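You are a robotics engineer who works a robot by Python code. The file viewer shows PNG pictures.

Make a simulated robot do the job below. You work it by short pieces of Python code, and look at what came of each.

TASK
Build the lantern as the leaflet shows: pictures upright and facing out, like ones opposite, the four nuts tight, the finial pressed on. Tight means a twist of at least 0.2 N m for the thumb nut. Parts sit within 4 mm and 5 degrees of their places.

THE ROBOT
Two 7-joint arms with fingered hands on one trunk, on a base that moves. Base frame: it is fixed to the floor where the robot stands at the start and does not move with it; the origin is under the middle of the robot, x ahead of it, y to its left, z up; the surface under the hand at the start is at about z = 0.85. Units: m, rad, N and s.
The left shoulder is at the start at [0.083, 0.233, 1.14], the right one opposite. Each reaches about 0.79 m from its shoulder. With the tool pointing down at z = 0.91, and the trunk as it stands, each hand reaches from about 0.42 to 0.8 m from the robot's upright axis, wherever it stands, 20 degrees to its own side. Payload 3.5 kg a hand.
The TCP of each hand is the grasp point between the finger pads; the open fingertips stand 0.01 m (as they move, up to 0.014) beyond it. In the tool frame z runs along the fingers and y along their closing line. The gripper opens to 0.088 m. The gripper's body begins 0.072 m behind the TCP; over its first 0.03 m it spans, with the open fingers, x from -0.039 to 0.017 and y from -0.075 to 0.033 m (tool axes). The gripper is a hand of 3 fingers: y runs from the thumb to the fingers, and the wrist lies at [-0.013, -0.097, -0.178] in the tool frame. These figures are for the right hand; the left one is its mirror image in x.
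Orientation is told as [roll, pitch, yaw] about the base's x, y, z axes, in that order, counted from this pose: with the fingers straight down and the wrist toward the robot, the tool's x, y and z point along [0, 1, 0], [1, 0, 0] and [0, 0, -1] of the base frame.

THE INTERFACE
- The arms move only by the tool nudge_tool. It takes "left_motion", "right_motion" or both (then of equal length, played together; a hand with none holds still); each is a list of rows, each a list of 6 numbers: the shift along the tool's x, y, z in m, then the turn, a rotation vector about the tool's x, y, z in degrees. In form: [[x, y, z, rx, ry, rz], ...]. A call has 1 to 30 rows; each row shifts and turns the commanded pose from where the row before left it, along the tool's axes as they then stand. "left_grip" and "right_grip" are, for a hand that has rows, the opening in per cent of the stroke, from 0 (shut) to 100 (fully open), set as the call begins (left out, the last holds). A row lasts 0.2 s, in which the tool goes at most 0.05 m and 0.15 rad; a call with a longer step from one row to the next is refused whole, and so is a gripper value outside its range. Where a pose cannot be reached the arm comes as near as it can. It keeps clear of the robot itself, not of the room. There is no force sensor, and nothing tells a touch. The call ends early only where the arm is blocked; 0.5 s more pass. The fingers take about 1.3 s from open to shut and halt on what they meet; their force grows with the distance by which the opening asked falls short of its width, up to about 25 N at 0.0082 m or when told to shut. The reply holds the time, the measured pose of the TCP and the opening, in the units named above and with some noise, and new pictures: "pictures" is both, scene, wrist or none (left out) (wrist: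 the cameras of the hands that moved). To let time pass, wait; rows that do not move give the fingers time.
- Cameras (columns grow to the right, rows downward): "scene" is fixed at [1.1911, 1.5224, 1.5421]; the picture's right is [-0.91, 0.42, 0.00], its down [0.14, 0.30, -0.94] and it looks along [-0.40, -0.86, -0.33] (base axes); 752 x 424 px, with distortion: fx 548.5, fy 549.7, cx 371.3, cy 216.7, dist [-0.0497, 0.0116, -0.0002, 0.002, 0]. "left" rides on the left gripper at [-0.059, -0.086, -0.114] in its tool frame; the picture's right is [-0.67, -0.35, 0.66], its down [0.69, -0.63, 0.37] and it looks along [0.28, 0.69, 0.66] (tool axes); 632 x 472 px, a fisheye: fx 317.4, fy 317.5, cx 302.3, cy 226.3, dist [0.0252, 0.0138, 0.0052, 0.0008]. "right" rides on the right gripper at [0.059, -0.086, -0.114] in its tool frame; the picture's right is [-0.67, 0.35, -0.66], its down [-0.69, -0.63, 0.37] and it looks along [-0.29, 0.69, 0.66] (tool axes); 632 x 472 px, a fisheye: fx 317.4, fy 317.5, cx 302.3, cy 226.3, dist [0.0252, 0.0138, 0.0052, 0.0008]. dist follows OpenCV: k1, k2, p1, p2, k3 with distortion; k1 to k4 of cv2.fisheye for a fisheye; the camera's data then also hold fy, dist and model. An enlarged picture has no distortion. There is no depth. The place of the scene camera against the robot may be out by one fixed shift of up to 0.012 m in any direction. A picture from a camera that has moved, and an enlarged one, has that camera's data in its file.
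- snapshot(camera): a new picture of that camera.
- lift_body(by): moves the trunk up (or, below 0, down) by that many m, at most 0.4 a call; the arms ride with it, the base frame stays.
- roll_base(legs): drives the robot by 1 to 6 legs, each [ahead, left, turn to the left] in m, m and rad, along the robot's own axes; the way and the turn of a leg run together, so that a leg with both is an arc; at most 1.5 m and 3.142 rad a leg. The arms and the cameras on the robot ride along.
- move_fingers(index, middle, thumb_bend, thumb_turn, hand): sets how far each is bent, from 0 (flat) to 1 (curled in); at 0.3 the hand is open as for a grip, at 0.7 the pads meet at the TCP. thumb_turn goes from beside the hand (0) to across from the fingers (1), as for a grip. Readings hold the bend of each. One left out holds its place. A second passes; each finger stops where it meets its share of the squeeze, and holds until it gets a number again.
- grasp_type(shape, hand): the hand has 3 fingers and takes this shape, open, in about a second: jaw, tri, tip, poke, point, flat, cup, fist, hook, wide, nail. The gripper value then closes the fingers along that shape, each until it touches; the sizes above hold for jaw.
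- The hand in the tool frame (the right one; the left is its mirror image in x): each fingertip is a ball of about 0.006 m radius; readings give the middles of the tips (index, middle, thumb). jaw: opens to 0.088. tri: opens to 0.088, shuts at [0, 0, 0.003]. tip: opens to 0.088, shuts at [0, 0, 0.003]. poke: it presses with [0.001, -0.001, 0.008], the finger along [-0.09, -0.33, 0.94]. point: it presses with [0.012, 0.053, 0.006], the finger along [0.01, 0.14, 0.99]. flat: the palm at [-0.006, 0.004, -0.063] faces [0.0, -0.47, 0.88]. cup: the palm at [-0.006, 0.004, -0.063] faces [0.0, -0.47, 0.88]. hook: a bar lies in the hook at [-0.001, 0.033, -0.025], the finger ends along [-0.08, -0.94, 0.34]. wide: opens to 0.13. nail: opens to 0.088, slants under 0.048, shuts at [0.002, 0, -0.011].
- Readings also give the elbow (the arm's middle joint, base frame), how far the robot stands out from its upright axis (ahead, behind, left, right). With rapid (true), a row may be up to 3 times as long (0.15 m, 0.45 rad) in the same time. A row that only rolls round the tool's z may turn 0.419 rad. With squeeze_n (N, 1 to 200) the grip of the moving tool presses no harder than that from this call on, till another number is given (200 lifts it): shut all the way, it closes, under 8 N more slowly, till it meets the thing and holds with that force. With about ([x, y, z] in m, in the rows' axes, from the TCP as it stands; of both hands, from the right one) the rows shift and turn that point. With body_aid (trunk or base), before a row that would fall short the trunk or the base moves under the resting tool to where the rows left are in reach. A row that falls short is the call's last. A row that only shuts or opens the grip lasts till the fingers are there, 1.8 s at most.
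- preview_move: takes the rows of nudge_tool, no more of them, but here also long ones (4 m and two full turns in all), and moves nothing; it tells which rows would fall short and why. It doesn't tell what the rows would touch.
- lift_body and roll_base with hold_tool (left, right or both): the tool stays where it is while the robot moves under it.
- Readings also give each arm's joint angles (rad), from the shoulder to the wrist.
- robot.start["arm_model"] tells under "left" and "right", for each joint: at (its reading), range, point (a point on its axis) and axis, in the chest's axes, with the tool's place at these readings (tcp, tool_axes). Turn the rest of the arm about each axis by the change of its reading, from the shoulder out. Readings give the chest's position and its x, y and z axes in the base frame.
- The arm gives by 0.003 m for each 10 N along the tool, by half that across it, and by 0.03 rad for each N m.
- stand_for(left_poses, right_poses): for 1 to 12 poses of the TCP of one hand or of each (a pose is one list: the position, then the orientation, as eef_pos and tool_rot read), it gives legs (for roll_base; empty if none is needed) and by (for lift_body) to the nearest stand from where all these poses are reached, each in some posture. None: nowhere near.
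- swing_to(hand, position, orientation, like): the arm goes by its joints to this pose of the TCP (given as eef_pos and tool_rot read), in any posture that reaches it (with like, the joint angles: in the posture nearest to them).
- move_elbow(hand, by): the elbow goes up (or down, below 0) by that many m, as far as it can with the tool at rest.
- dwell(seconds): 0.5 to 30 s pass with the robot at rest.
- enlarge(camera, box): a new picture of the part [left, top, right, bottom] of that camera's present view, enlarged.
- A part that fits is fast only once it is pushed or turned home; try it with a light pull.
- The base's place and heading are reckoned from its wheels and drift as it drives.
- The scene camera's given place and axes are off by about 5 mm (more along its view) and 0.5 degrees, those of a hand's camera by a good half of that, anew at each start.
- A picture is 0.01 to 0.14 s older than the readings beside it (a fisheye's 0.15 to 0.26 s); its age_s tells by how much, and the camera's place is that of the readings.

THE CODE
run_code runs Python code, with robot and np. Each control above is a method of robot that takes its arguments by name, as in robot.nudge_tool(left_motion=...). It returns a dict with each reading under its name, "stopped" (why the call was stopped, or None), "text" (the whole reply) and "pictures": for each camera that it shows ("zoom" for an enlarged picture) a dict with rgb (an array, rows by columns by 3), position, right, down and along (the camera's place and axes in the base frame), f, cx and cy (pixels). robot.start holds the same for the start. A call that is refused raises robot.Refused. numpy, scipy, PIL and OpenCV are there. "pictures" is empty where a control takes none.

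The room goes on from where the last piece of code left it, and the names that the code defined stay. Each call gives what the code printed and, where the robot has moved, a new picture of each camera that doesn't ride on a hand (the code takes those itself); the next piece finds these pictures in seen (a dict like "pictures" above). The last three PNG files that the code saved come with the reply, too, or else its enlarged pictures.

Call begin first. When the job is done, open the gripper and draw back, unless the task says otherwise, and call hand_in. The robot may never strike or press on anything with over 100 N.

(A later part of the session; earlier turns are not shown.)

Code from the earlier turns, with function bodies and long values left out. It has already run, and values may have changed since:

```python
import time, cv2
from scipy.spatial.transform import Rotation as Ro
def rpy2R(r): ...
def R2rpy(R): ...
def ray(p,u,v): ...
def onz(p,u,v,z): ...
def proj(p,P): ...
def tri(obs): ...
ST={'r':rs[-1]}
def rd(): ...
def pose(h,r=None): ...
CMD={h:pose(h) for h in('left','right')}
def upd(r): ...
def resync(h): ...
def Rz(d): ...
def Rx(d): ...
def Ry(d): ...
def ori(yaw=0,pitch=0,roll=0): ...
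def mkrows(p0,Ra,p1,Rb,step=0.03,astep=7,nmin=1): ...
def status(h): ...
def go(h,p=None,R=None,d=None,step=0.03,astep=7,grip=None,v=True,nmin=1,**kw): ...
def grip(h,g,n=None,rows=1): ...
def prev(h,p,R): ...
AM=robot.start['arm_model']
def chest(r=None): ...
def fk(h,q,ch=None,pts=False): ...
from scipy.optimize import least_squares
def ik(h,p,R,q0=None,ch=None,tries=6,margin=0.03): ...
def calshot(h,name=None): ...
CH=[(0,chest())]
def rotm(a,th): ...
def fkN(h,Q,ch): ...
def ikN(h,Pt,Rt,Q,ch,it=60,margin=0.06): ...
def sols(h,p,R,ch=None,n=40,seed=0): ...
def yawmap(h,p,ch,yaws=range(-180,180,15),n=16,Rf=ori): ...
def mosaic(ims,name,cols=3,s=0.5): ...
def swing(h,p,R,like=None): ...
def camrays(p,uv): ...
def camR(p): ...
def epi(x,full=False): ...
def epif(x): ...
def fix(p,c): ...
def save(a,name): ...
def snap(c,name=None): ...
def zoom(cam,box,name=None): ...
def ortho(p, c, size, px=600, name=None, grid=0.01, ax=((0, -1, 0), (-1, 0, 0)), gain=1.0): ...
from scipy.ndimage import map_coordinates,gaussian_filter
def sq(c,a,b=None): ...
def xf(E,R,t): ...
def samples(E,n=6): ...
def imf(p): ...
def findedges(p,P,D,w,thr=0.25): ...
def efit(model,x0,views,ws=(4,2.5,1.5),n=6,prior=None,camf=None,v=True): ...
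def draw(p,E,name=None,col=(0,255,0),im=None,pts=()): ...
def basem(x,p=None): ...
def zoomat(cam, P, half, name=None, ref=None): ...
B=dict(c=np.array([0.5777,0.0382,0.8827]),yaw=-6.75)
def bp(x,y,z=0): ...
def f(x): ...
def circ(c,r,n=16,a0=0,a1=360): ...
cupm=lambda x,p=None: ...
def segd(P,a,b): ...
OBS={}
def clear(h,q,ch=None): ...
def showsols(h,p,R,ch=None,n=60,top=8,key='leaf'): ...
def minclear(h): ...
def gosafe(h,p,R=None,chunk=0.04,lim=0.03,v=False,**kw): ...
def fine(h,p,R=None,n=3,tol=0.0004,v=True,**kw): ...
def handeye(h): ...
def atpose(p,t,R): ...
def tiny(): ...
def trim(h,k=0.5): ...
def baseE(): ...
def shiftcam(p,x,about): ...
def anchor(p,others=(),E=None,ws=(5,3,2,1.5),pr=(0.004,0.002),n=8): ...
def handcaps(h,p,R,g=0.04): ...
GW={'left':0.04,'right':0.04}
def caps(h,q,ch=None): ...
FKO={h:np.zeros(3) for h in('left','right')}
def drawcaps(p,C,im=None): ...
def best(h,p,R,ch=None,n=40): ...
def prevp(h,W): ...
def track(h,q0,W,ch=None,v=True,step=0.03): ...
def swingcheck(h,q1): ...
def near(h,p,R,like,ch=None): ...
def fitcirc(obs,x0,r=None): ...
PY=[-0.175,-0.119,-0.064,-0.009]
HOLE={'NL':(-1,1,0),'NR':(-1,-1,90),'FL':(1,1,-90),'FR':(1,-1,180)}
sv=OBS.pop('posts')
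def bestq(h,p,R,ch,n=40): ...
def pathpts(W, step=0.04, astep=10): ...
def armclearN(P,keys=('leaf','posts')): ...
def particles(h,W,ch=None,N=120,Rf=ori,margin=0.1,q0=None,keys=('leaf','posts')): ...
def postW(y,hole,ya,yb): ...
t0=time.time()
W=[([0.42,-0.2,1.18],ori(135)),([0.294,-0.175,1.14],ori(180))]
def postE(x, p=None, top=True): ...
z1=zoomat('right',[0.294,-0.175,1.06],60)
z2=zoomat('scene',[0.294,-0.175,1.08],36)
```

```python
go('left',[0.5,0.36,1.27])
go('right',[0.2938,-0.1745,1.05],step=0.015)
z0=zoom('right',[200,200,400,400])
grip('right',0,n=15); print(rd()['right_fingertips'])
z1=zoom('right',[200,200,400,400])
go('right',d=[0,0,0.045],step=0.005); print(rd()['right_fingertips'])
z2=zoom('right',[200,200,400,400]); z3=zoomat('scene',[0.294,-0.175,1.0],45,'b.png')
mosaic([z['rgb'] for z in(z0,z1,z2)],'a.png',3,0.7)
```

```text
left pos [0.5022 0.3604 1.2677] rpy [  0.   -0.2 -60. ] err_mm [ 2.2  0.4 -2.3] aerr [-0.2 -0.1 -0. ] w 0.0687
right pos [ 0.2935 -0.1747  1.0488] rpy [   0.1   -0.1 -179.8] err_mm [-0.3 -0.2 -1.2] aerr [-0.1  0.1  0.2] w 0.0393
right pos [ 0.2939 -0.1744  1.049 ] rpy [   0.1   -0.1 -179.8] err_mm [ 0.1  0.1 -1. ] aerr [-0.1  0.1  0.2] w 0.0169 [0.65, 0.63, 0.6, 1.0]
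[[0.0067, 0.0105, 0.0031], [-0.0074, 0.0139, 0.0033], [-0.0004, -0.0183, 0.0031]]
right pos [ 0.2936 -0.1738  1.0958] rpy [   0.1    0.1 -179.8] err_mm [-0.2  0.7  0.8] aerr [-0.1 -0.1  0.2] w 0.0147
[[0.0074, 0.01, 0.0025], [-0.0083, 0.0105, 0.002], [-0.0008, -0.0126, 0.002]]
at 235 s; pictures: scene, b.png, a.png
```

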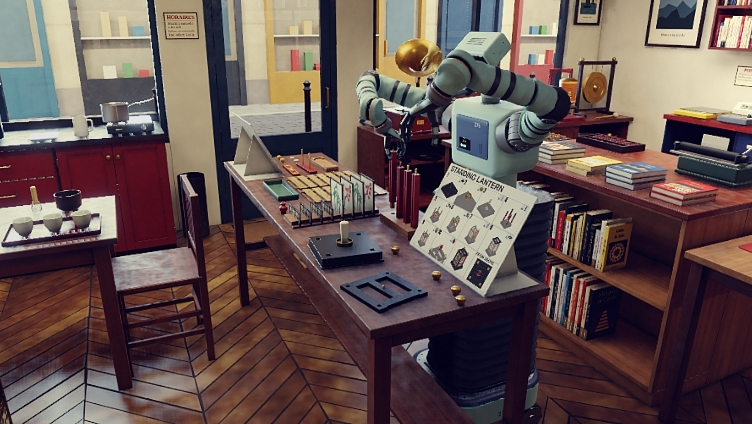

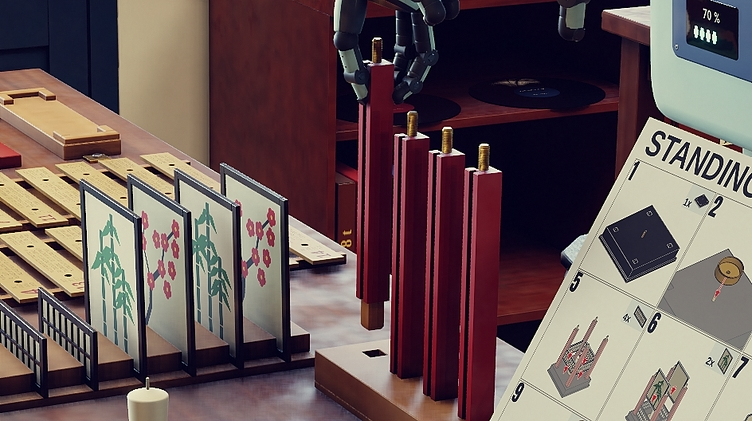

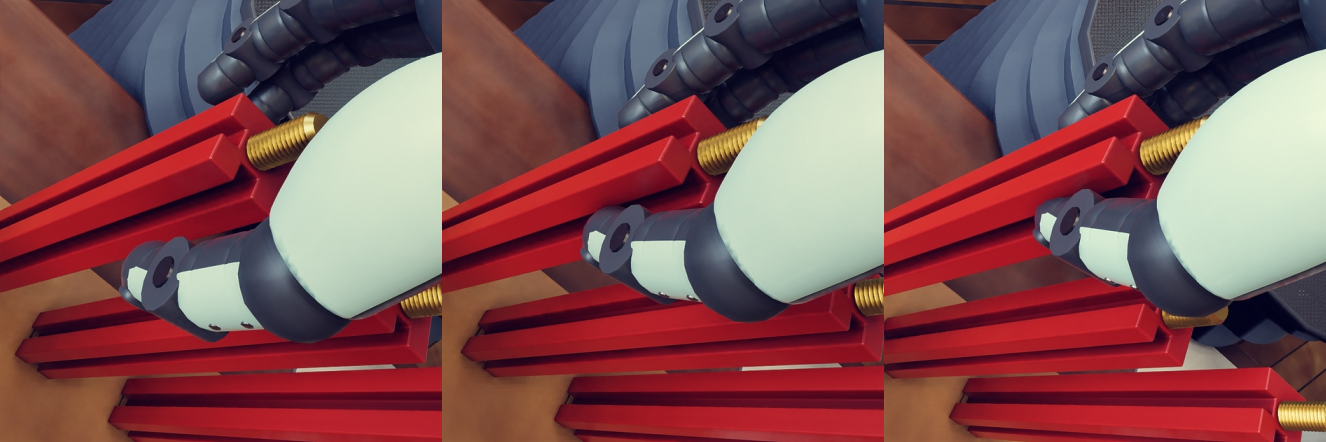

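```python
OBS['posts']=np.array([[0.294+dx,y+dy,z] for y in PY[1:] for dx in(-.01,.01) for dy in(-.01,.01) for z in np.linspace(0.88,1.071,10)]+[[0.294,y,1.089] for y in PY[1:]])
GW['right']=0.02
tFR=bp(.07,-.07)
W=[([0.34,-0.175,1.12],ori(180)),([0.44,-0.15,1.13],ori(200)),([0.48,-0.13,1.13],ori(270)),([0.54,-0.10,1.12],ori(353.25)),([tFR[0],tFR[1],1.09],ori(353.25)),([tFR[0],tFR[1],1.055],ori(353.25))]
prevp('right',W); track('right',rd()['right_joint angles'],W); tiny()
```

```text
15 rows: every row is in reach | right 
    [ 1.86  1.1  -1.63  1.86 -1.39  2.09  0.33] elb [ 0.28 -0.4   1.35] err 0.0 lim 0.54 (0.039, 'posts', 'f2')
    [ 2.01  0.74 -1.87  1.32 -1.64  2.42 -0.45] elb [ 0.32 -0.29  1.37] err 0.0 lim 0.44 (0.039, 'posts', 'f2')
    [ 2.18  0.62 -1.98  1.5  -1.94  2.13 -1.25] elb [ 0.31 -0.25  1.41] err 0.0 lim 0.43 (0.039, 'posts', 'f2')
    [ 2.06  0.89 -1.84  1.78 -2.15  1.27 -1.97] elb [ 0.3  -0.33  1.39] err 0.0 lim 0.43 (0.039, 'posts', 'f2')
    [ 1.92  0.52 -1.8   1.14 -2.02  1.2  -2.22] elb [ 0.34 -0.24  1.33] err 0.0 lim 0.43 (0.039, 'posts', 'f2')
    [ 1.87  0.5  -1.81  1.15 -2.07  1.15 -2.15] elb [ 0.35 -0.24  1.31] err 0.0 lim 0.43 (0.039, 'posts', 'f2')
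at 235 s; pictures: scene, t.png
```

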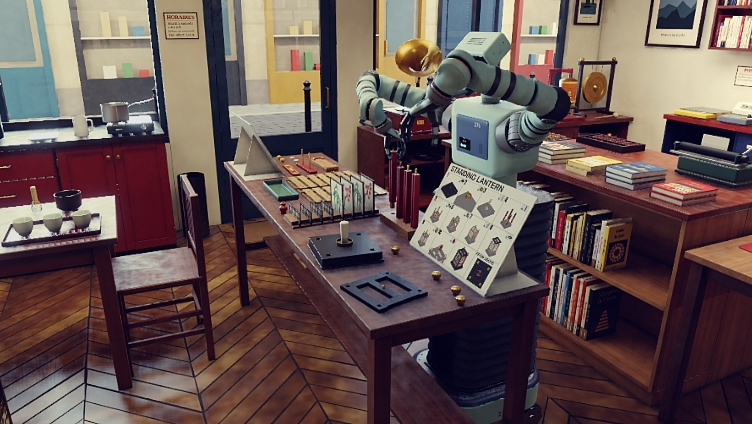

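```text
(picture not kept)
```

```python
def path(h,W,step=0.02,astep=5,**kw):
    for p,R in W:
        if not go(h,p,R,step=step,astep=astep,v=False,**kw): return False
        print('  ',rd()[h+'_joint angles'],minclear(h),rd()[h+'_grip_width'])
    print(status(h)); return True
path('right',W[:5])
pr=snap('right','c.png'); z1=zoomat('right',tFR+[0,0,0.025],40,'a.png',pr); z2=zoomat('scene',tFR+[0,0,0.09],50,'b.png')
```

```text
[1.855, 1.094, -1.614, 1.873, -1.388, 2.073, 0.36] ('posts', ('f2', 0.049)) 0.0147
   [2.002, 0.742, -1.85, 1.347, -1.628, 2.402, -0.412] ('chest', ('upper', 0.094)) 0.013
   [2.194, 0.621, -1.99, 1.531, -1.918, 2.107, -1.223] ('chest', ('upper', 0.08)) 0.0111
   [2.086, 0.885, -1.876, 1.785, -2.138, 1.243, -1.937] ('chest', ('upper', 0.103)) 0.01
   [1.93, 0.517, -1.827, 1.136, -1.995, 1.171, -2.204] ('chest', ('upper', 0.079)) 0.0111
right pos [ 0.6426 -0.0397  1.0903] rpy [ 0.1 -0.2 -6.8] err_mm [ 3.6 -0.2  0.3] aerr [ 0.  -0.2 -0.1] w 0.0111
at 247 s; pictures: scene, c.png, a.png, b.png
```

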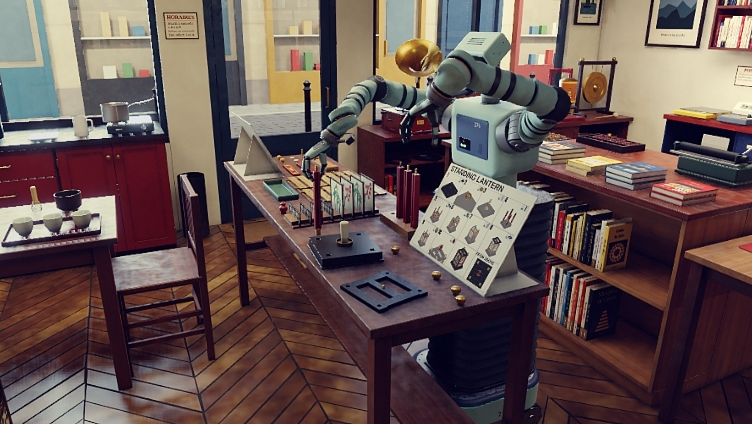

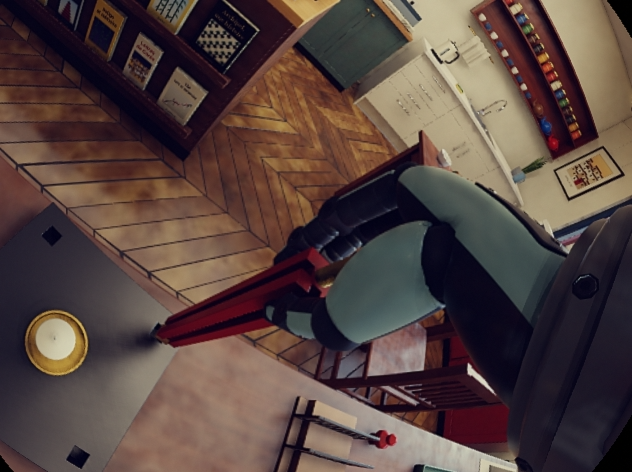

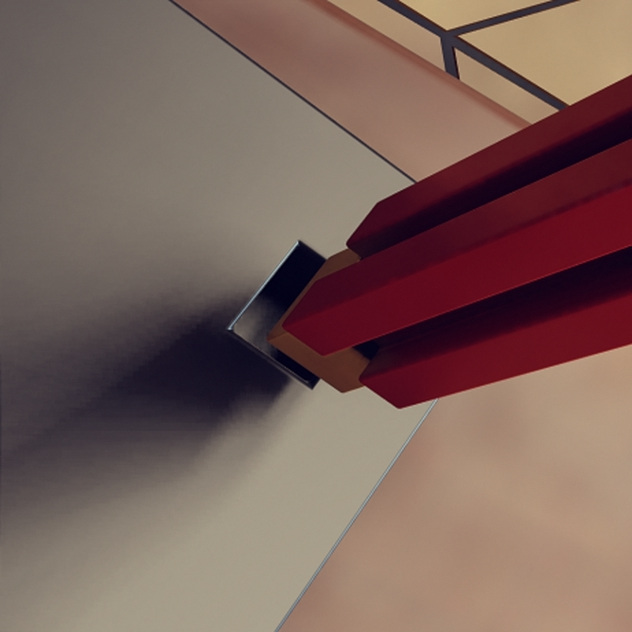

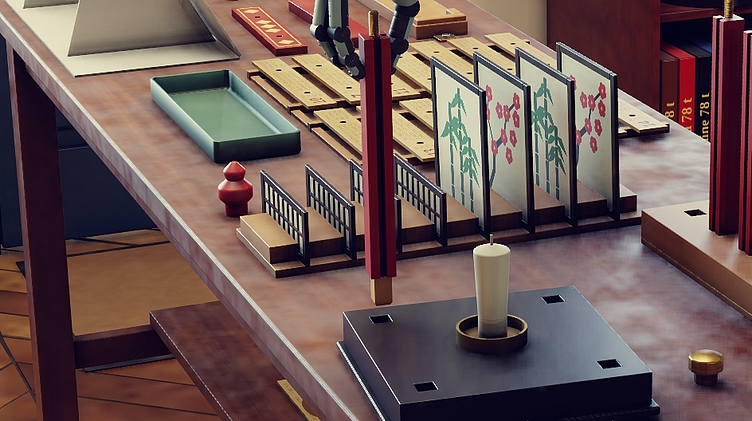

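```python
def boxE(lo,hi):
    E=[]; lo=np.array(lo,float);hi=np.array(hi,float)
    for ax in range(3):
        o=[k for k in range(3) if k!=ax]
        for i in(0,1):
            for j in(0,1):
                a=lo.copy(); a[o[0]]=(lo,hi)[i][o[0]]; a[o[1]]=(lo,hi)[j][o[1]]; b=a.copy(); b[ax]=hi[ax]; E.append((a,b))
    return E
def mkmodel(boxes,E,ds=0.004,nmax=14):
    P=[];D=[]
    for a,b in E:
        a=np.array(a,float);b=np.array(b,float);L=np.linalg.norm(b-a); n=int(np.clip(L/ds,2,nmax)); s=(np.arange(n)+.5)/n*0.86+0.07
        P.append(a+(b-a)*s[:,None]); D.append(np.tile((b-a)/L,(n,1)))
    return dict(boxes=[(np.array(l,float),np.array(h,float)) for l,h in boxes],P=np.concatenate(P),D=np.concatenate(D))
def hitbox(P,c,boxes):
    d=c-P; L=np.linalg.norm(d,axis=1); d=d/L[:,None]; d[np.abs(d)<1e-9]=1e-9; hid=np.zeros(len(P),bool)
    for lo,hi in boxes:
        t1=(lo+1e-4-P)/d;t2=(hi-1e-4-P)/d; tn=np.minimum(t1,t2).max(1);tf=np.maximum(t1,t2).min(1)
        hid|=(tf>tn)&(tf>0)&(tn<L)
    return hid
def hitcaps(P,c,C):
    hid=np.zeros(len(P),bool); d=c-P
    for a,b,r in C:
        for X in np.linspace(a,b,6):
            t=np.clip(((X-P)*d).sum(1)/(d*d).sum(1),0,1); hid|=np.linalg.norm(P+d*t[:,None]-X,axis=1)<r
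    return hid
def handocc():
    C=[]
    for h in('left','right'):
        for k,(a,b,r) in handcaps(h,*pose(h),rd()[h+'_grip_width']).items():
            if k not in('cam',): C.append((a,b,r+0.002 if k!='hand' else 0.03))
    return C
def T6(x,R,t): return Ro.from_rotvec(x[:3]).as_matrix()@R,t+x[3:6]
PLACED=[]   # (model,R,t) of things that can hide edges
def visible(M,R,t,p,occ):
    c=np.array(p['position']); Pw=M['P']@R.T+t
    v=~hitbox(M['P'],R.T@(c-t),M['boxes'])&~hitcaps(Pw,c,occ)&((Pw-c)@p['along']>0.01)
    for m,r,tt in PLACED:
        if m is not M or np.linalg.norm(tt-t)>0.02: v&=~hitbox((Pw-tt)@r,r.T@(c-tt),m['boxes'])
    return v
def mfit(M,R,t,views,ws=(3,2,1.2,0.7,0.5),pr=(0.03,0.004),occ=None,pts=(),thr=0.2,v=True):
    # ws in mm on the object
    occ=handocc() if occ is None else occ; x=np.zeros(6); t=np.array(t,float); prior=np.array(pr if len(pr)==6 else [pr[0]]*3+[pr[1]]*3)
    for w in ws:
        r,tt=T6(x,R,t); Ms=[]
        for p in views:
            vis=visible(M,r,tt,p,occ); P=M['P'][vis]
            if len(P)==0: continue
            Pw=P@r.T+tt; sc=p['f']/np.median(np.linalg.norm(Pw-p['position'],axis=1))*1e-3
            q,nn,ok=findedges(p,Pw,M['D'][vis]@r.T,max(1.5,w*sc),thr); Ms.append((p,P[ok],q[ok],nn[ok],min(1,1/(0.25*sc))*1.0))
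        def res(x):
            r,tt=T6(x,R,t)
            return np.concatenate([((proj(p,P@r.T+tt)-q)*nn).sum(1)*k for p,P,q,nn,k in Ms if len(P)]+[(proj(p,r@np.array(P)+tt)[0]-[u,v_])*3 for p,u,v_,P in pts]+[x/prior])
        s=least_squares(res,x,loss='cauchy',f_scale=0.7,x_scale=prior,max_nfev=25); x=s.x
    if v: print('mfit n',[len(m[1]) for m in Ms],'med',np.median(np.abs(s.fun)).round(2))
    return T6(x,R,t)
def mdraw(p,M,R,t,im=None,col=(0,255,0),occ=None):
    im=(p['rgb'] if im is None else im).copy(); vis=visible(M,R,t,p,handocc() if occ is None else occ)
    for u in proj(p,M['P'][vis]@R.T+t):
        if np.abs(u).max()<3000: cv2.circle(im,(int(u[0]*16),int(u[1]*16)),14,col,-1,cv2.LINE_AA,4)
    return im
a,g,dp,H_,tn,tl=0.01,0.003,0.005,0.19,0.0065,0.022
prof=[(a,a),(-a,a),(-a,-a),(-g,-a),(-g,-a+dp),(g,-a+dp),(g,-a),(a,-a),(a,-g),(a-dp,-g),(a-dp,g),(a,g)]
E=[]
for i,(x,y) in enumerate(prof):
    x2,y2=prof[(i+1)%12]
    if i not in(4,5,9,10): E.append(([x,y,0],[x,y,H_]))
    if i not in(3,4,5,8,9,10): E+=[([x,y,0],[x2,y2,0]),([x,y,H_],[x2,y2,H_])]
E+=[e for e in boxE([-tn,-tn,-tl],[tn,tn,0]) if min(e[0][2],e[1][2])<0]
POST=mkmodel([([-a,-a,0],[a,a,H_]),([-tn,-tn,-tl],[tn,tn,0]),([-.004,-.004,H_],[.004,.004,H_+0.018])],E,0.0025,20)
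CAND=mkmodel([([-.013,-.013,0],[.013,.013,0.073]),([-.024,-.024,0],[.024,.024,0.012])],[([0,0,0],[0,0,.01])]); PLACED.append((CAND,np.eye(3),B['c'].copy()))
def rel(R,t,Rg,tg):
    e=np.degrees(Ro.from_matrix(R@Rg.T).as_rotvec()); print('  offset mm',((t-tg)*1000).round(1),'rot deg',e.round(2)); return e
pra,z1a=anchor(pr,[z1]); z2a,=anchor(z2,ws=(3,2,1.5))
Rg=Rz(173.25)
pts=[(z1a,283,327,[a,-a,0]),(z1a,381,198,[-a,-a,0]),(z1a,401,408,[a,a,0])]
Rp,tp=mfit(POST,Rg,tFR+[0,0,0.034],[z1a,z2a,pra],pts=pts)
rel(Rp,tp,Rg,tFR); print('tip',(tp+Rp@[0,0,-tl]-tFR)*1000)
save(mdraw(z1a,POST,Rp,tp,draw(z1a,baseE(),col=(0,255,255))),'a.png'); save(mdraw(z2a,POST,Rp,tp),'b.png')
```

```text
anchor right [ 0.02 -0.03  0.08] [-0.2  0.5 -1.7]
anchor scene [0. 0. 0.] [-0.5  0.1  0.3]
mfit n [84, 145, 161] med 0.46
  offset mm [-2.6 -2.  36.9] rot deg [-0.99  0.3   0.31]
tip [-2.7086 -2.4192 14.8912]
at 247 s; pictures: a.png, b.png
```

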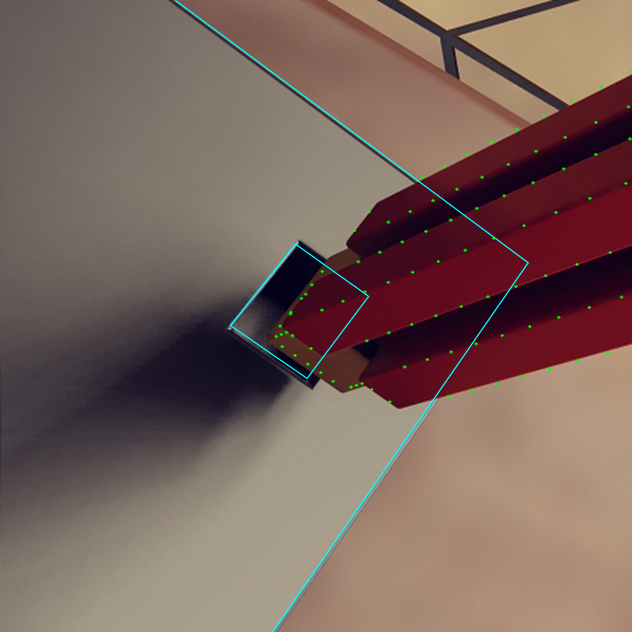

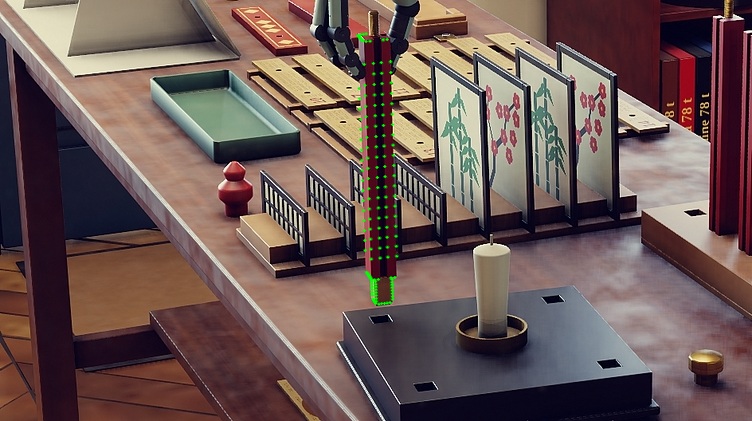

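```python
hc=[(Rz(B['yaw']).T@(onz(z1a,u,v,B['c'][2])-tFR)*1000).round(2) for u,v in((228,329),(299,241),(314,387))]; print(hc)
print([(Rp.T@(onz(z1a,u,v,tp[2]-0.021)-tp)*1000).round(2) for u,v in((268,342),(343,392),(330,258))])
def baseE(): return basem([*B['c'],B['yaw'],0.095,0.07,0.0074])
def mkpost(tn):
    E=[]
    for i,(x,y) in enumerate(prof):
        x2,y2=prof[(i+1)%12]
        if i not in(4,5,9,10): E.append(([x,y,0],[x,y,0.19]))
        if i not in(3,4,5,8,9,10): E+=[([x,y,0],[x2,y2,0]),([x,y,0.19],[x2,y2,0.19])]
    E+=[e for e in boxE([-tn,-tn,-0.0205],[tn,tn,0]) if min(e[0][2],e[1][2])<0]
    return mkmodel([([-.01,-.01,0],[.01,.01,0.19]),([-tn,-tn,-0.022],[tn,tn,0]),([-.004,-.004,0.19],[.004,.004,0.208])],E,0.0025,20)
POST=mkpost(0.0071)
def correct(h,R,t,Rg,tg,gain=1,step=0.003,rot=True,**kw):
    # move the hand so that the held part goes from (R,t) to (Rg,tg)
    dR=Rg@R.T if rot else np.eye(3); pc,Rc=CMD[h]
    return go(h,tg+dR@(pc-t),dR@Rc,step=step,astep=1,**kw)
correct('right',Rp,tp,Rg,tFR+[0,0,0.0255])
def lookpost(h,tg,Rg,z0,show=True):
    pr=snap(h); z1=zoomat(h,tg+[0,0,0.02],40,None,pr); z2=zoomat('scene',tg+[0,0,0.09],50); z3=zoomat('scene',tg+[0,0,0.02],30)
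    pra,z1a=anchor(pr,[z1]); z2a,z3a=anchor(z2,[z3],ws=(3,2,1.5))
    # local fix on the hole itself
    HE_=xf(sq([0,0,0],0.0074),Rz(B['yaw']),tg)
    R,t=mfit(POST,Rg,tg+[0,0,z0],[z1a,z2a,z3a,pra],ws=(4,3,2,1.2,0.7,0.5))
    rel(R,t,Rg,tg); print('  tip',((t+R@[0,0,-0.022]-tg)*1000).round(1))
    if show:
        u=proj(z3a,tg)[0]; im=cv2.resize(mdraw(z3a,POST,R,t)[max(0,int(u[1])-150):int(u[1])+60,max(0,int(u[0])-70):int(u[0])+70],None,fx=3,fy=3)
        save(np.hstack([mdraw(z1a,POST,R,t,draw(z1a,HE_,col=(0,255,255)))[:im.shape[0]],im]),'a.png')
    return R,t
Rp,tp=lookpost('right',tFR,Rg,0.0255)
```

```text
[array([-7.56,  6.84,  0.  ]), array([7.62, 6.76, 0.  ]), array([-7.43, -8.73,  0.  ])]
[array([  7.28,  -6.57, -20.91]), array([  7.16,   6.46, -21.14]), array([ -6.21,  -6.89, -20.86])]
right pos [ 0.6423 -0.0416  1.0781] rpy [ 1.   0.2 -6.8] err_mm [ 1.6 -1.2 -0.5] aerr [0.1 0.3 0.3] w 0.0111
anchor right [-0.06 -0.05  0.11] [ 1.7 -0.4 -2. ]
anchor scene [-0.  0.  0.] [-0.3  0.2  0.4]
mfit n [73, 156, 96, 163] med 0.44
  offset mm [-3.1  1.2 26.2] rot deg [0.09 0.21 0.08]
  tip [-3.2  1.3  4.2]
at 248 s; pictures: scene, a.png
```

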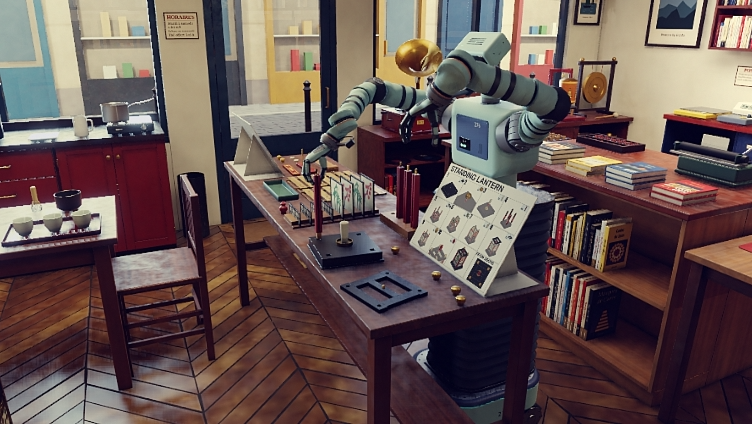

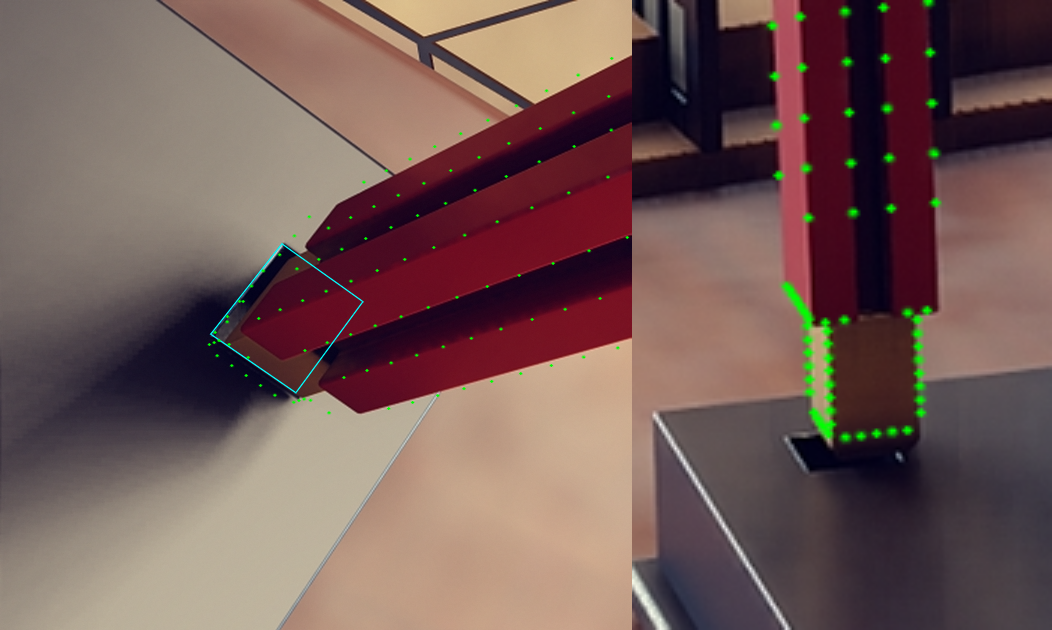

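```python
def mscore(M,R,t,views,occ):
    out=[]
    for p in views:
        vis=visible(M,R,t,p,occ); P=M['P'][vis]@R.T+t
        if len(P)<5: continue
        D=M['D'][vis]@R.T; uv=proj(p,P); tt=proj(p,P+D*1e-4)-uv; tt/=np.linalg.norm(tt,axis=1)[:,None]+1e-12; n=np.c_[-tt[:,1],tt[:,0]]
        I=imf(p);H,W=I.shape[:2]; ok=(uv[:,0]>3)&(uv[:,1]>3)&(uv[:,0]<W-3)&(uv[:,1]<H-3)
        if ok.sum()<5: continue
        sc=p['f']/np.median(np.linalg.norm(P-p['position'],axis=1))*1e-3; w=max(1,0.45*sc)
        f=lambda q:np.stack([map_coordinates(I[...,c],[q[ok,1],q[ok,0]],order=1,mode='nearest') for c in range(3)],-1)
        out.append(np.minimum(np.linalg.norm(f(uv+n*w)-f(uv-n*w),axis=1),1.5).mean())
    return np.mean(out)
def msfit(M,R,t,views,spread=0.003,aspread=0.008,n=400,top=5,pr=(0.03,0.004),about=None,ws=(1.2,0.7,0.5),occ=None,pts=()):
    occ=handocc() if occ is None else occ; rng=np.random.default_rng(0); t=np.array(t,float)
    vis=[visible(M,R,t,p,occ) for p in views]
    def quick(R_,t_):
        out=[]
        for p,v in zip(views,vis):
            if v.sum()<5: continue
            P=M['P'][v]@R_.T+t_; D=M['D'][v]@R_.T; uv=proj(p,P); tt=proj(p,P+D*1e-4)-uv; tt/=np.linalg.norm(tt,axis=1)[:,None]+1e-12; nn=np.c_[-tt[:,1],tt[:,0]]
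            I=imf(p);H,W=I.shape[:2]; sc=p['f']/np.linalg.norm(t_-p['position'])*1e-3; w=max(1,0.9*sc)
            ok=(uv[:,0]>3)&(uv[:,1]>3)&(uv[:,0]<W-3)&(uv[:,1]<H-3)
            if ok.sum()<5: continue
            f=lambda q:I[np.clip(q[ok,1].round().astype(int),0,H-1),np.clip(q[ok,0].round().astype(int),0,W-1)]
            out.append(np.minimum(np.linalg.norm(f(uv+nn*w)-f(uv-nn*w),axis=1),1.5).mean())
        return np.mean(out)
    sp=np.r_[np.ones(3)*aspread,np.ones(3)*spread]
    X=rng.normal(0,1,(n,6))*sp; X[0]=0; sc=np.array([quick(*T6(x,R,t)) for x in X])
    for it in range(2):
        el=X[np.argsort(-sc)[:15]]; X2=el[rng.integers(0,15,n//2)]+rng.normal(0,0.35/(it+1),(n//2,6))*sp
        X=np.r_[X,X2]; sc=np.r_[sc,[quick(*T6(x,R,t)) for x in X2]]
    res=[]
    for i in np.argsort(-sc)[:top*4:4]:
        r,tt=mfit(M,*T6(X[i],R,t),views,ws=ws,pr=pr,occ=occ,v=False,pts=pts); res.append((mscore(M,r,tt,views,occ),r,tt))
    res.sort(key=lambda a:-a[0]); print('  scores',[(round(float(s),2),((tt-t)*1000).round(1).tolist()) for s,r,tt in res[:3]])
    return res[0][1:]
def lookpost(h,tg,Rg,z0,show=True,spread=0.002):
    pr=snap(h); z1=zoomat(h,tg+[0,0,0.02],40,None,pr); z2=zoomat('scene',tg+[0,0,0.09],50); z3=zoomat('scene',tg+[0,0,0.02],30)
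    pra,z1a=anchor(pr,[z1]); z2a,z3a=anchor(z2,[z3],ws=(3,2,1.5))
    HE_=xf(sq([0,0,0],0.0074),Rz(B['yaw']),tg)
    R,t=msfit(POST,Rg,tg+[0,0,z0],[z1a,z2a,z3a,pra],spread=spread)
    rel(R,t,Rg,tg); print('  tip',((t+R@[0,0,-0.023]-tg)*1000).round(1))
    if show:
        u=proj(z3a,tg)[0]; im=cv2.resize(mdraw(z3a,POST,R,t,draw(z3a,HE_,col=(0,255,255)))[max(0,int(u[1])-150):int(u[1])+60,max(0,int(u[0])-70):int(u[0])+70],None,fx=3,fy=3)
        save(np.hstack([mdraw(z1a,POST,R,t,draw(z1a,HE_,col=(0,255,255)))[:im.shape[0]],im]),'a.png')
    return R,t
t0=time.time(); Rp,tp=lookpost('right',tFR,Rg,0.0255); print(time.time()-t0)
```

```text
anchor right [-0.04 -0.05  0.1 ] [ 1.7 -0.5 -2.1]
anchor scene [-0.  0.  0.] [-0.3  0.2  0.4]
  scores [(1.33, [-3.2, 1.1, 0.2]), (1.33, [-3.2, 1.2, 0.6]), (1.33, [-3.2, 1.1, 0.1])]
  offset mm [-3.2  1.1 25.7] rot deg [ 0.07  0.24 -0.03]
  tip [-3.3  1.1  2.7]
6.089407682418823
at 248 s; pictures: a.png
```

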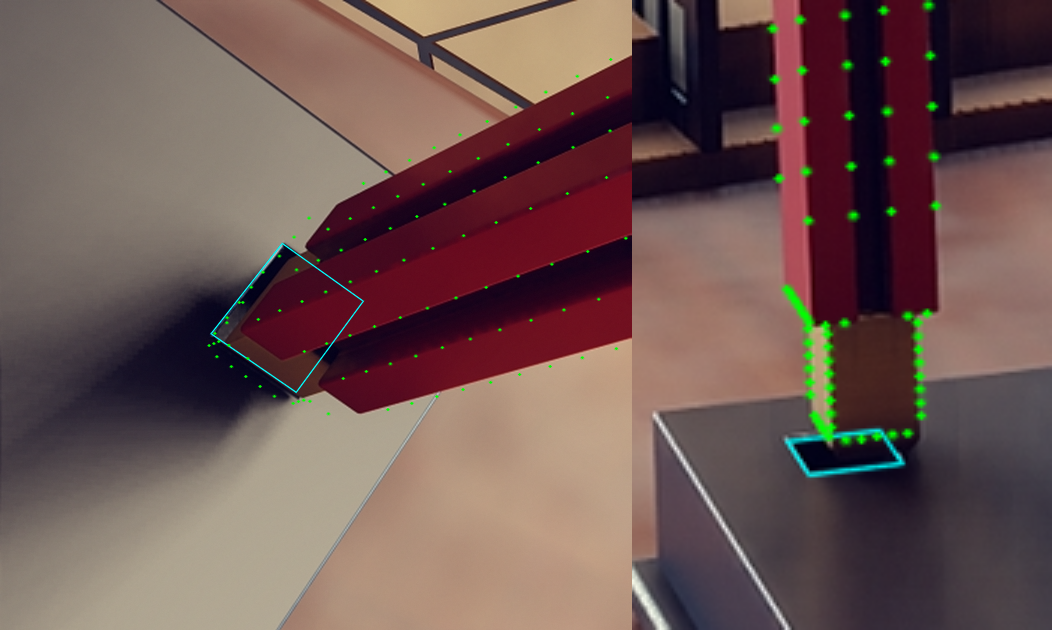

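```python
_snap,_zoom=snap,zoom
ST['still']=None
def settle():
    if ST['still']!=rd()['t']:
        upd(robot.dwell(seconds=0.5)); ST['still']=rd()['t']
def snap(c,name=None): settle(); return _snap(c,name)
def zoom(cam,box,name=None): settle(); return _zoom(cam,box,name)
Rp,tp=lookpost('right',tFR,Rg,0.0255); print(status('right'))
```

```text
anchor right [-0.07 -0.04  0.16] [ 1.   0.8 -2.1]
anchor scene [-0.  0.  0.] [-0.3  0.2  0.4]
  scores [(1.42, [-2.7, 0.7, -0.1]), (1.42, [-2.7, 0.6, -0.1]), (1.42, [-2.7, 0.7, -0.1])]
  offset mm [-2.7  0.7 25.4] rot deg [-0.13  0.2   0.41]
  tip [-2.8  0.6  2.4]
right pos [ 0.6421 -0.0417  1.0784] rpy [ 1.   0.2 -6.8] err_mm [ 1.4 -1.3 -0.2] aerr [0.1 0.3 0.3] w 0.0111
at 248 s; pictures: scene, a.png
```

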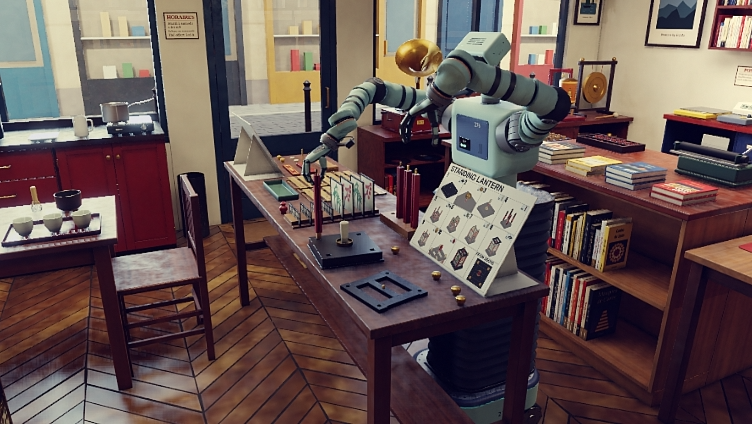

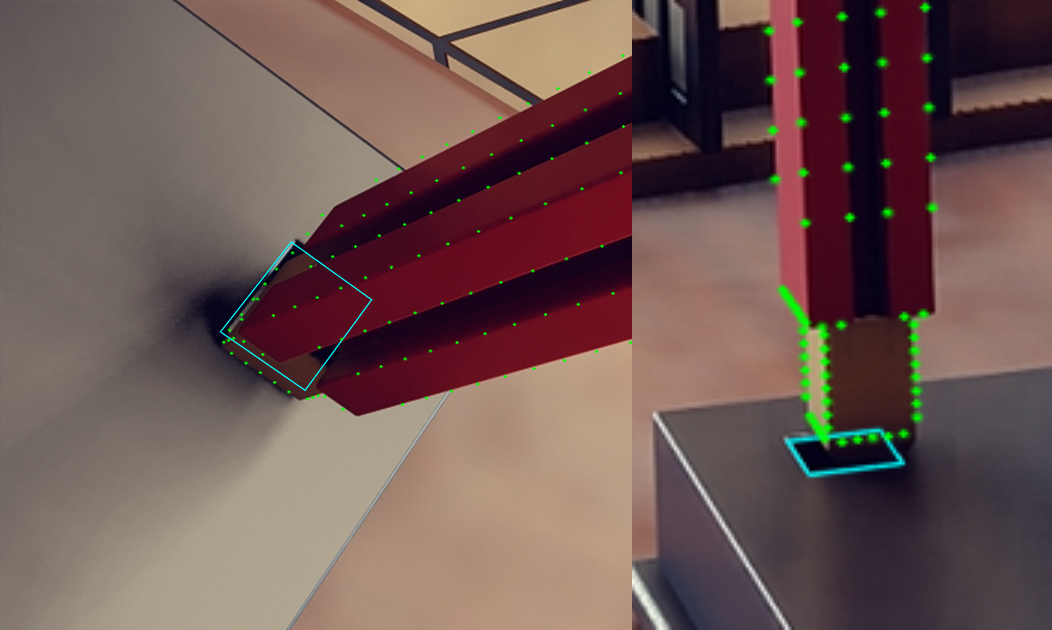

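```python
go('right',d=[0.0027,-0.0004,0],nmin=2)
Rp,tp=lookpost('right',tFR,Rg,0.0255)
```

```text
right pos [ 0.6444 -0.041   1.0789] rpy [ 1.1  0.  -6.8] err_mm [ 1.  -0.2  0.3] aerr [0.1 0.2 0.2] w 0.0111
anchor right [-0.05  0.03  0.11] [ 0.5 -0.2 -2.3]
anchor scene [-0.  0.  0.] [-0.4  0.2  0.4]
  scores [(1.43, [-0.1, -0.0, 0.5]), (1.43, [-0.1, -0.0, 0.5]), (1.43, [-0.1, -0.0, 0.5])]
  offset mm [-0.1 -0.  26. ] rot deg [-0.23  0.26  0.18]
  tip [-0.2 -0.1  3. ]
at 249 s; pictures: scene, a.png
```

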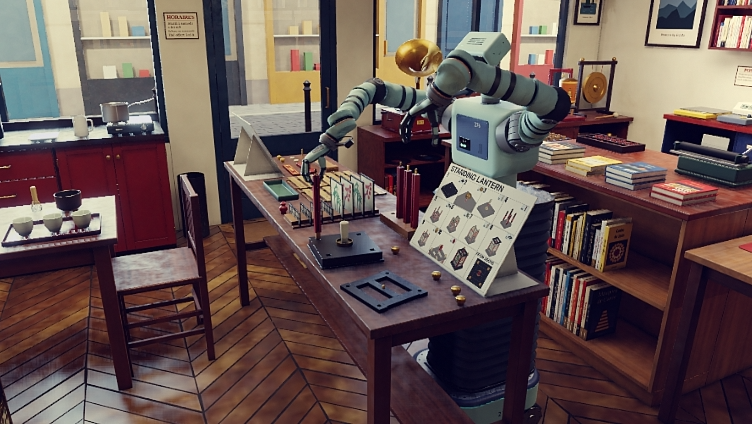

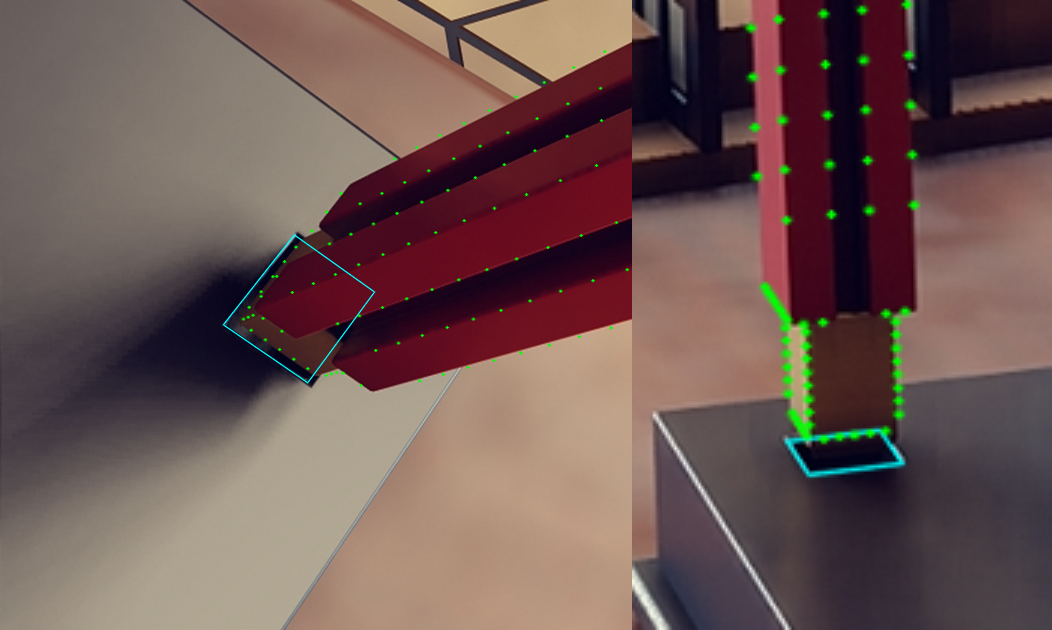

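```python
go('right',d=[0,0,-0.010],step=0.0015)
Rp,tp=lookpost('right',tFR,Rg,0.016); print(rd()['right_fingertips'])
```

```text
right pos [ 0.6448 -0.0411  1.0692] rpy [ 1.1  0.1 -6.8] err_mm [ 1.4 -0.3  0.6] aerr [0.1 0.3 0.2] w 0.0111
anchor right [ 0.01 -0.01  0.05] [ 0.6  0.7 -2.5]
anchor scene [-0.  0.  0.] [-0.4  0.1  0.3]
  scores [(1.39, [0.1, -0.4, 0.4]), (1.39, [0.1, -0.4, 0.5]), (1.39, [0.1, -0.4, 0.4])]
  offset mm [ 0.1 -0.4 16.4] rot deg [-0.29  0.2  -0.14]
  tip [ 0.  -0.5 -6.6]
[[0.0084, 0.0097, 0.0026], [-0.0066, 0.0101, 0.0019], [-0.0004, -0.0134, 0.002]]
at 252 s; pictures: scene, a.png
```

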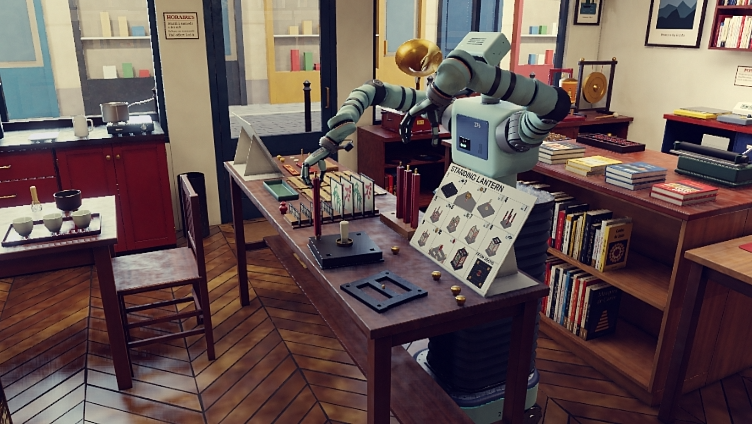

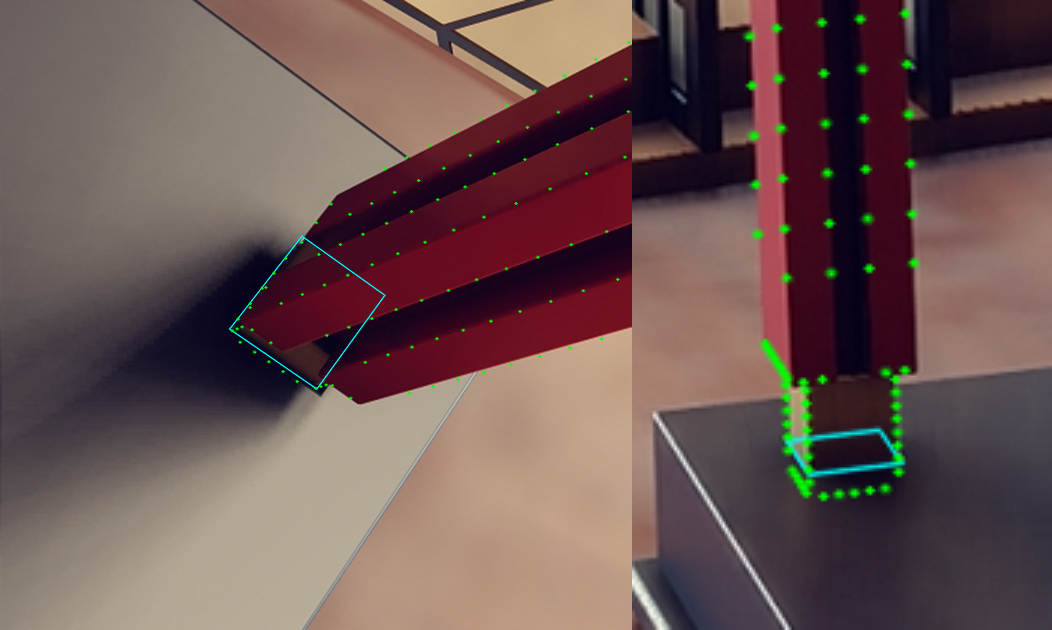

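```python
go('right',d=[0,0,-0.018],step=0.0015)
Rp,tp=lookpost('right',tFR,Rg,0.001); print(rd()['right_fingertips'])
```

```text
right pos [ 0.6446 -0.0403  1.0526] rpy [ 1.1 -0.1 -6.8] err_mm [1.2 0.5 2. ] aerr [0.1 0.  0.2] w 0.0122
anchor right [-0.11 -0.04  0.14] [ 0.6  0.4 -1.2]
anchor scene [-0.  0.  0.] [-0.7  0.   0.3]
  scores [(1.24, [-0.1, -0.7, 0.7]), (1.24, [-0.1, -0.7, 0.8]), (1.24, [0.0, -0.6, 1.0])]
  offset mm [-0.1 -0.7  1.7] rot deg [-0.62  0.29 -0.13]
  tip [ -0.2  -0.9 -21.3]
[[0.0067, 0.0098, 0.0033], [-0.0066, 0.0101, 0.0019], [-0.0004, -0.0134, 0.002]]
at 255 s; pictures: scene, a.png
```

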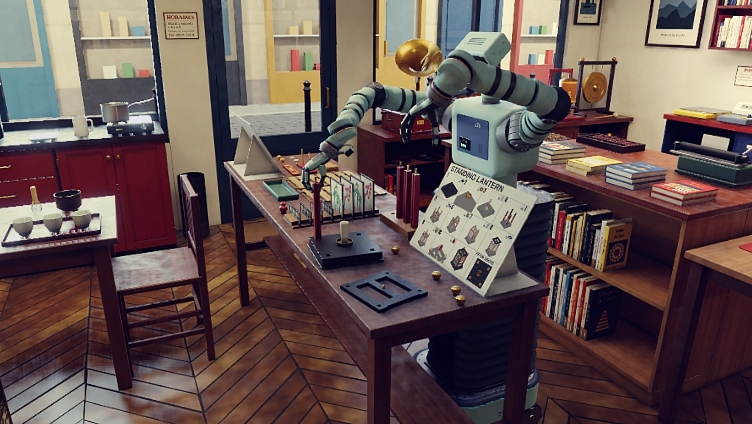

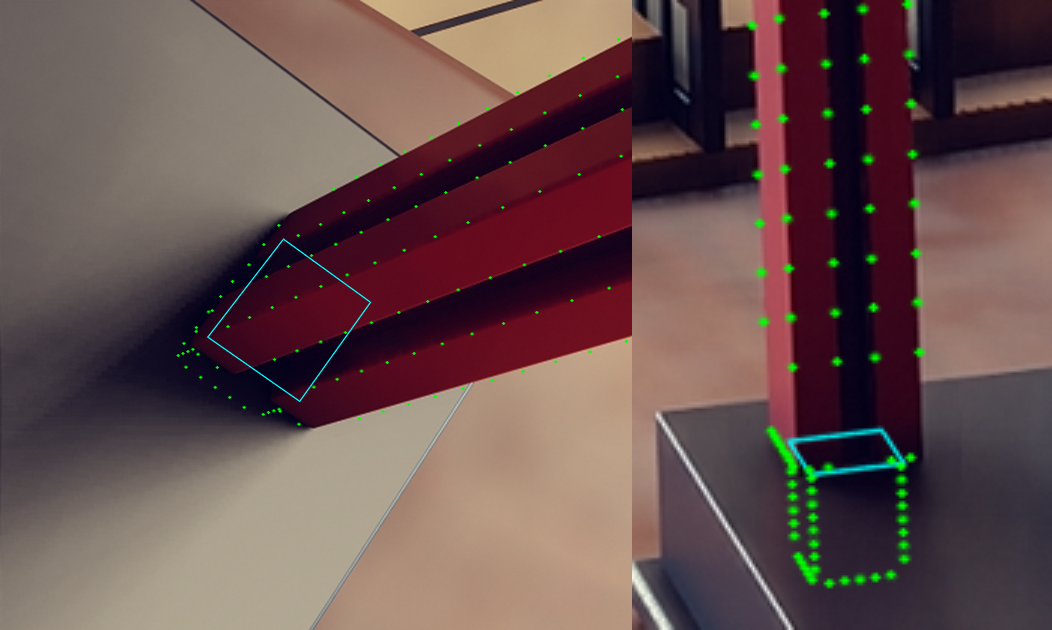

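```python
zA=zoomat('scene',tFR+[0,0,0.09],50)
go('right',d=[0,0,-0.004],step=0.001)
Rp,tp=lookpost('right',tFR,Rg,0.001); print(rd()['right_fingertips'])
zB=zoomat('scene',tFR+[0,0,0.09],50)
mosaic([z['rgb'][40:380,320:440] for z in(zA,zB)],'b.png',2,2)
```

```text
right pos [ 0.6443 -0.0408  1.053 ] rpy [ 1.1 -0.1 -6.8] err_mm [0.9 0.  6.4] aerr [0.1 0.  0.2] w 0.0114
anchor right [-0.02 -0.05  0.14] [ 1.8  0.5 -1.1]
anchor scene [-0.  0.  0.] [-0.7  0.   0.3]
  scores [(1.24, [-0.1, -0.6, 0.8]), (1.24, [-0.0, -0.7, 0.7]), (1.24, [-0.0, -0.7, 0.7])]
  offset mm [-0.1 -0.6  1.8] rot deg [-0.77  0.27  0.14]
  tip [ -0.2  -0.9 -21.2]
[[0.0067, 0.0098, 0.0033], [-0.0066, 0.0101, 0.0019], [-0.0004, -0.0134, 0.002]]
at 257 s; pictures: scene, a.png, b.png
```

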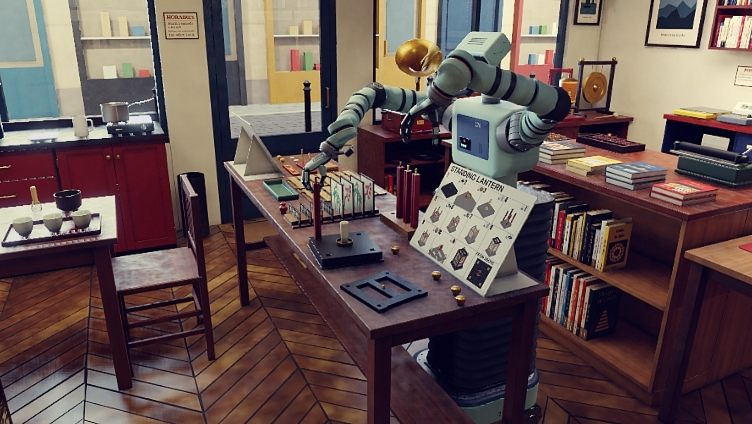

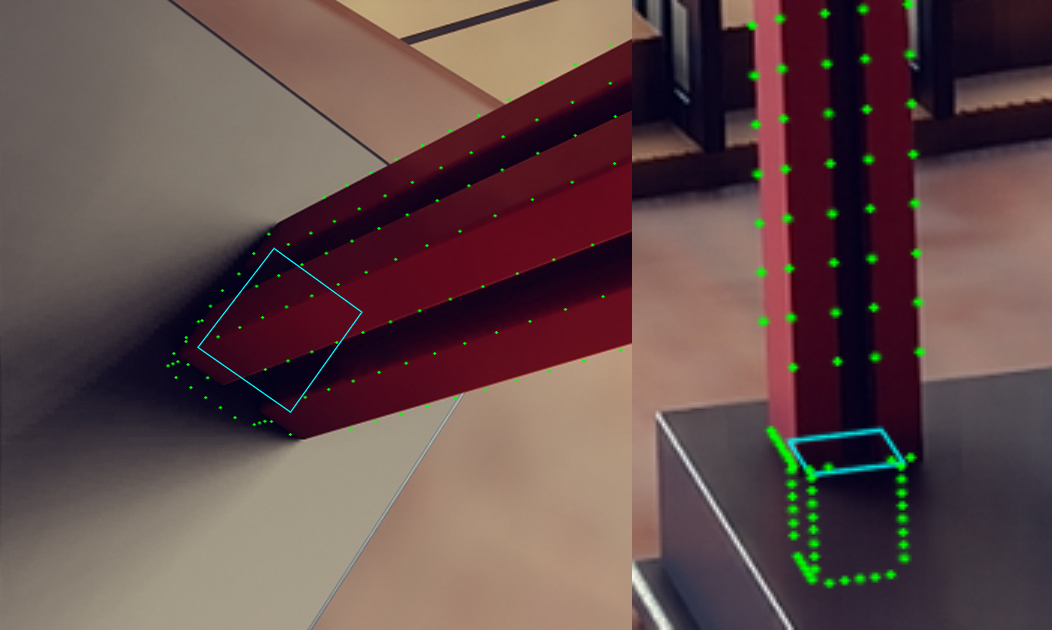

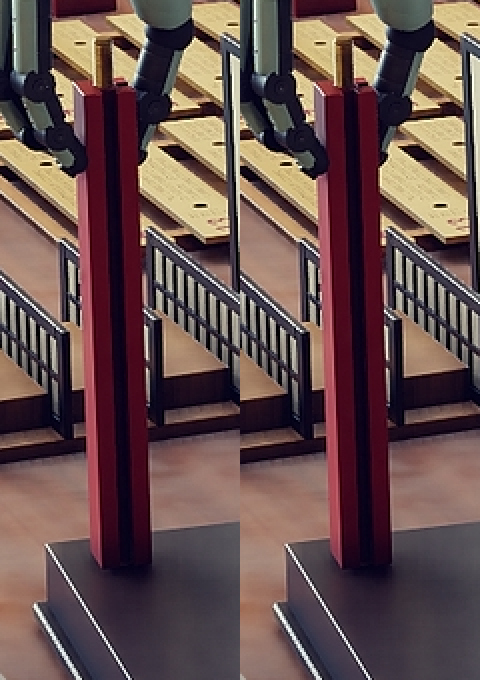

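```python
go('right',d=[0,0,0.005],v=False); grip('right',45); go('right',d=[0,0,0.08],step=0.015)
def gam(im,g=1.8): return (255*(im/255.)**(1/g)).astype(np.uint8)
z1=zoomat('right',tFR+[0,0,0.005],25); z3=zoomat('scene',tFR+[0,0,0.005],20); z2=zoomat('scene',tFR+[0,0,0.1],50)
mosaic([gam(z1['rgb'][100:521]),gam(z3['rgb'])],'a.png',2,0.9)
z2a,z3a=anchor(z2,[z3],ws=(3,2,1.5))
save(draw(z2a,xf(sq([0,0,0],.01)+sq([0,0,0.19],.01),Rz(B['yaw']),tFR)),'b.png')
```

```text
right pos [ 0.6433 -0.0403  1.0511] rpy [ 1.1 -0.1 -6.8] err_mm [-0.1  0.5 -0.5] aerr [0.1 0.1 0.2] w 0.0411 [0.52, 0.53, 0.52, 1.0]
right pos [ 0.6443 -0.041   1.1309] rpy [ 1.1 -0.1 -6.8] err_mm [ 0.9 -0.2 -0.7] aerr [0.1 0.1 0.2] w 0.0398
anchor scene [-0.  0.  0.] [-0.7  0.   0.3]
at 261 s; pictures: scene, a.png, b.png
```

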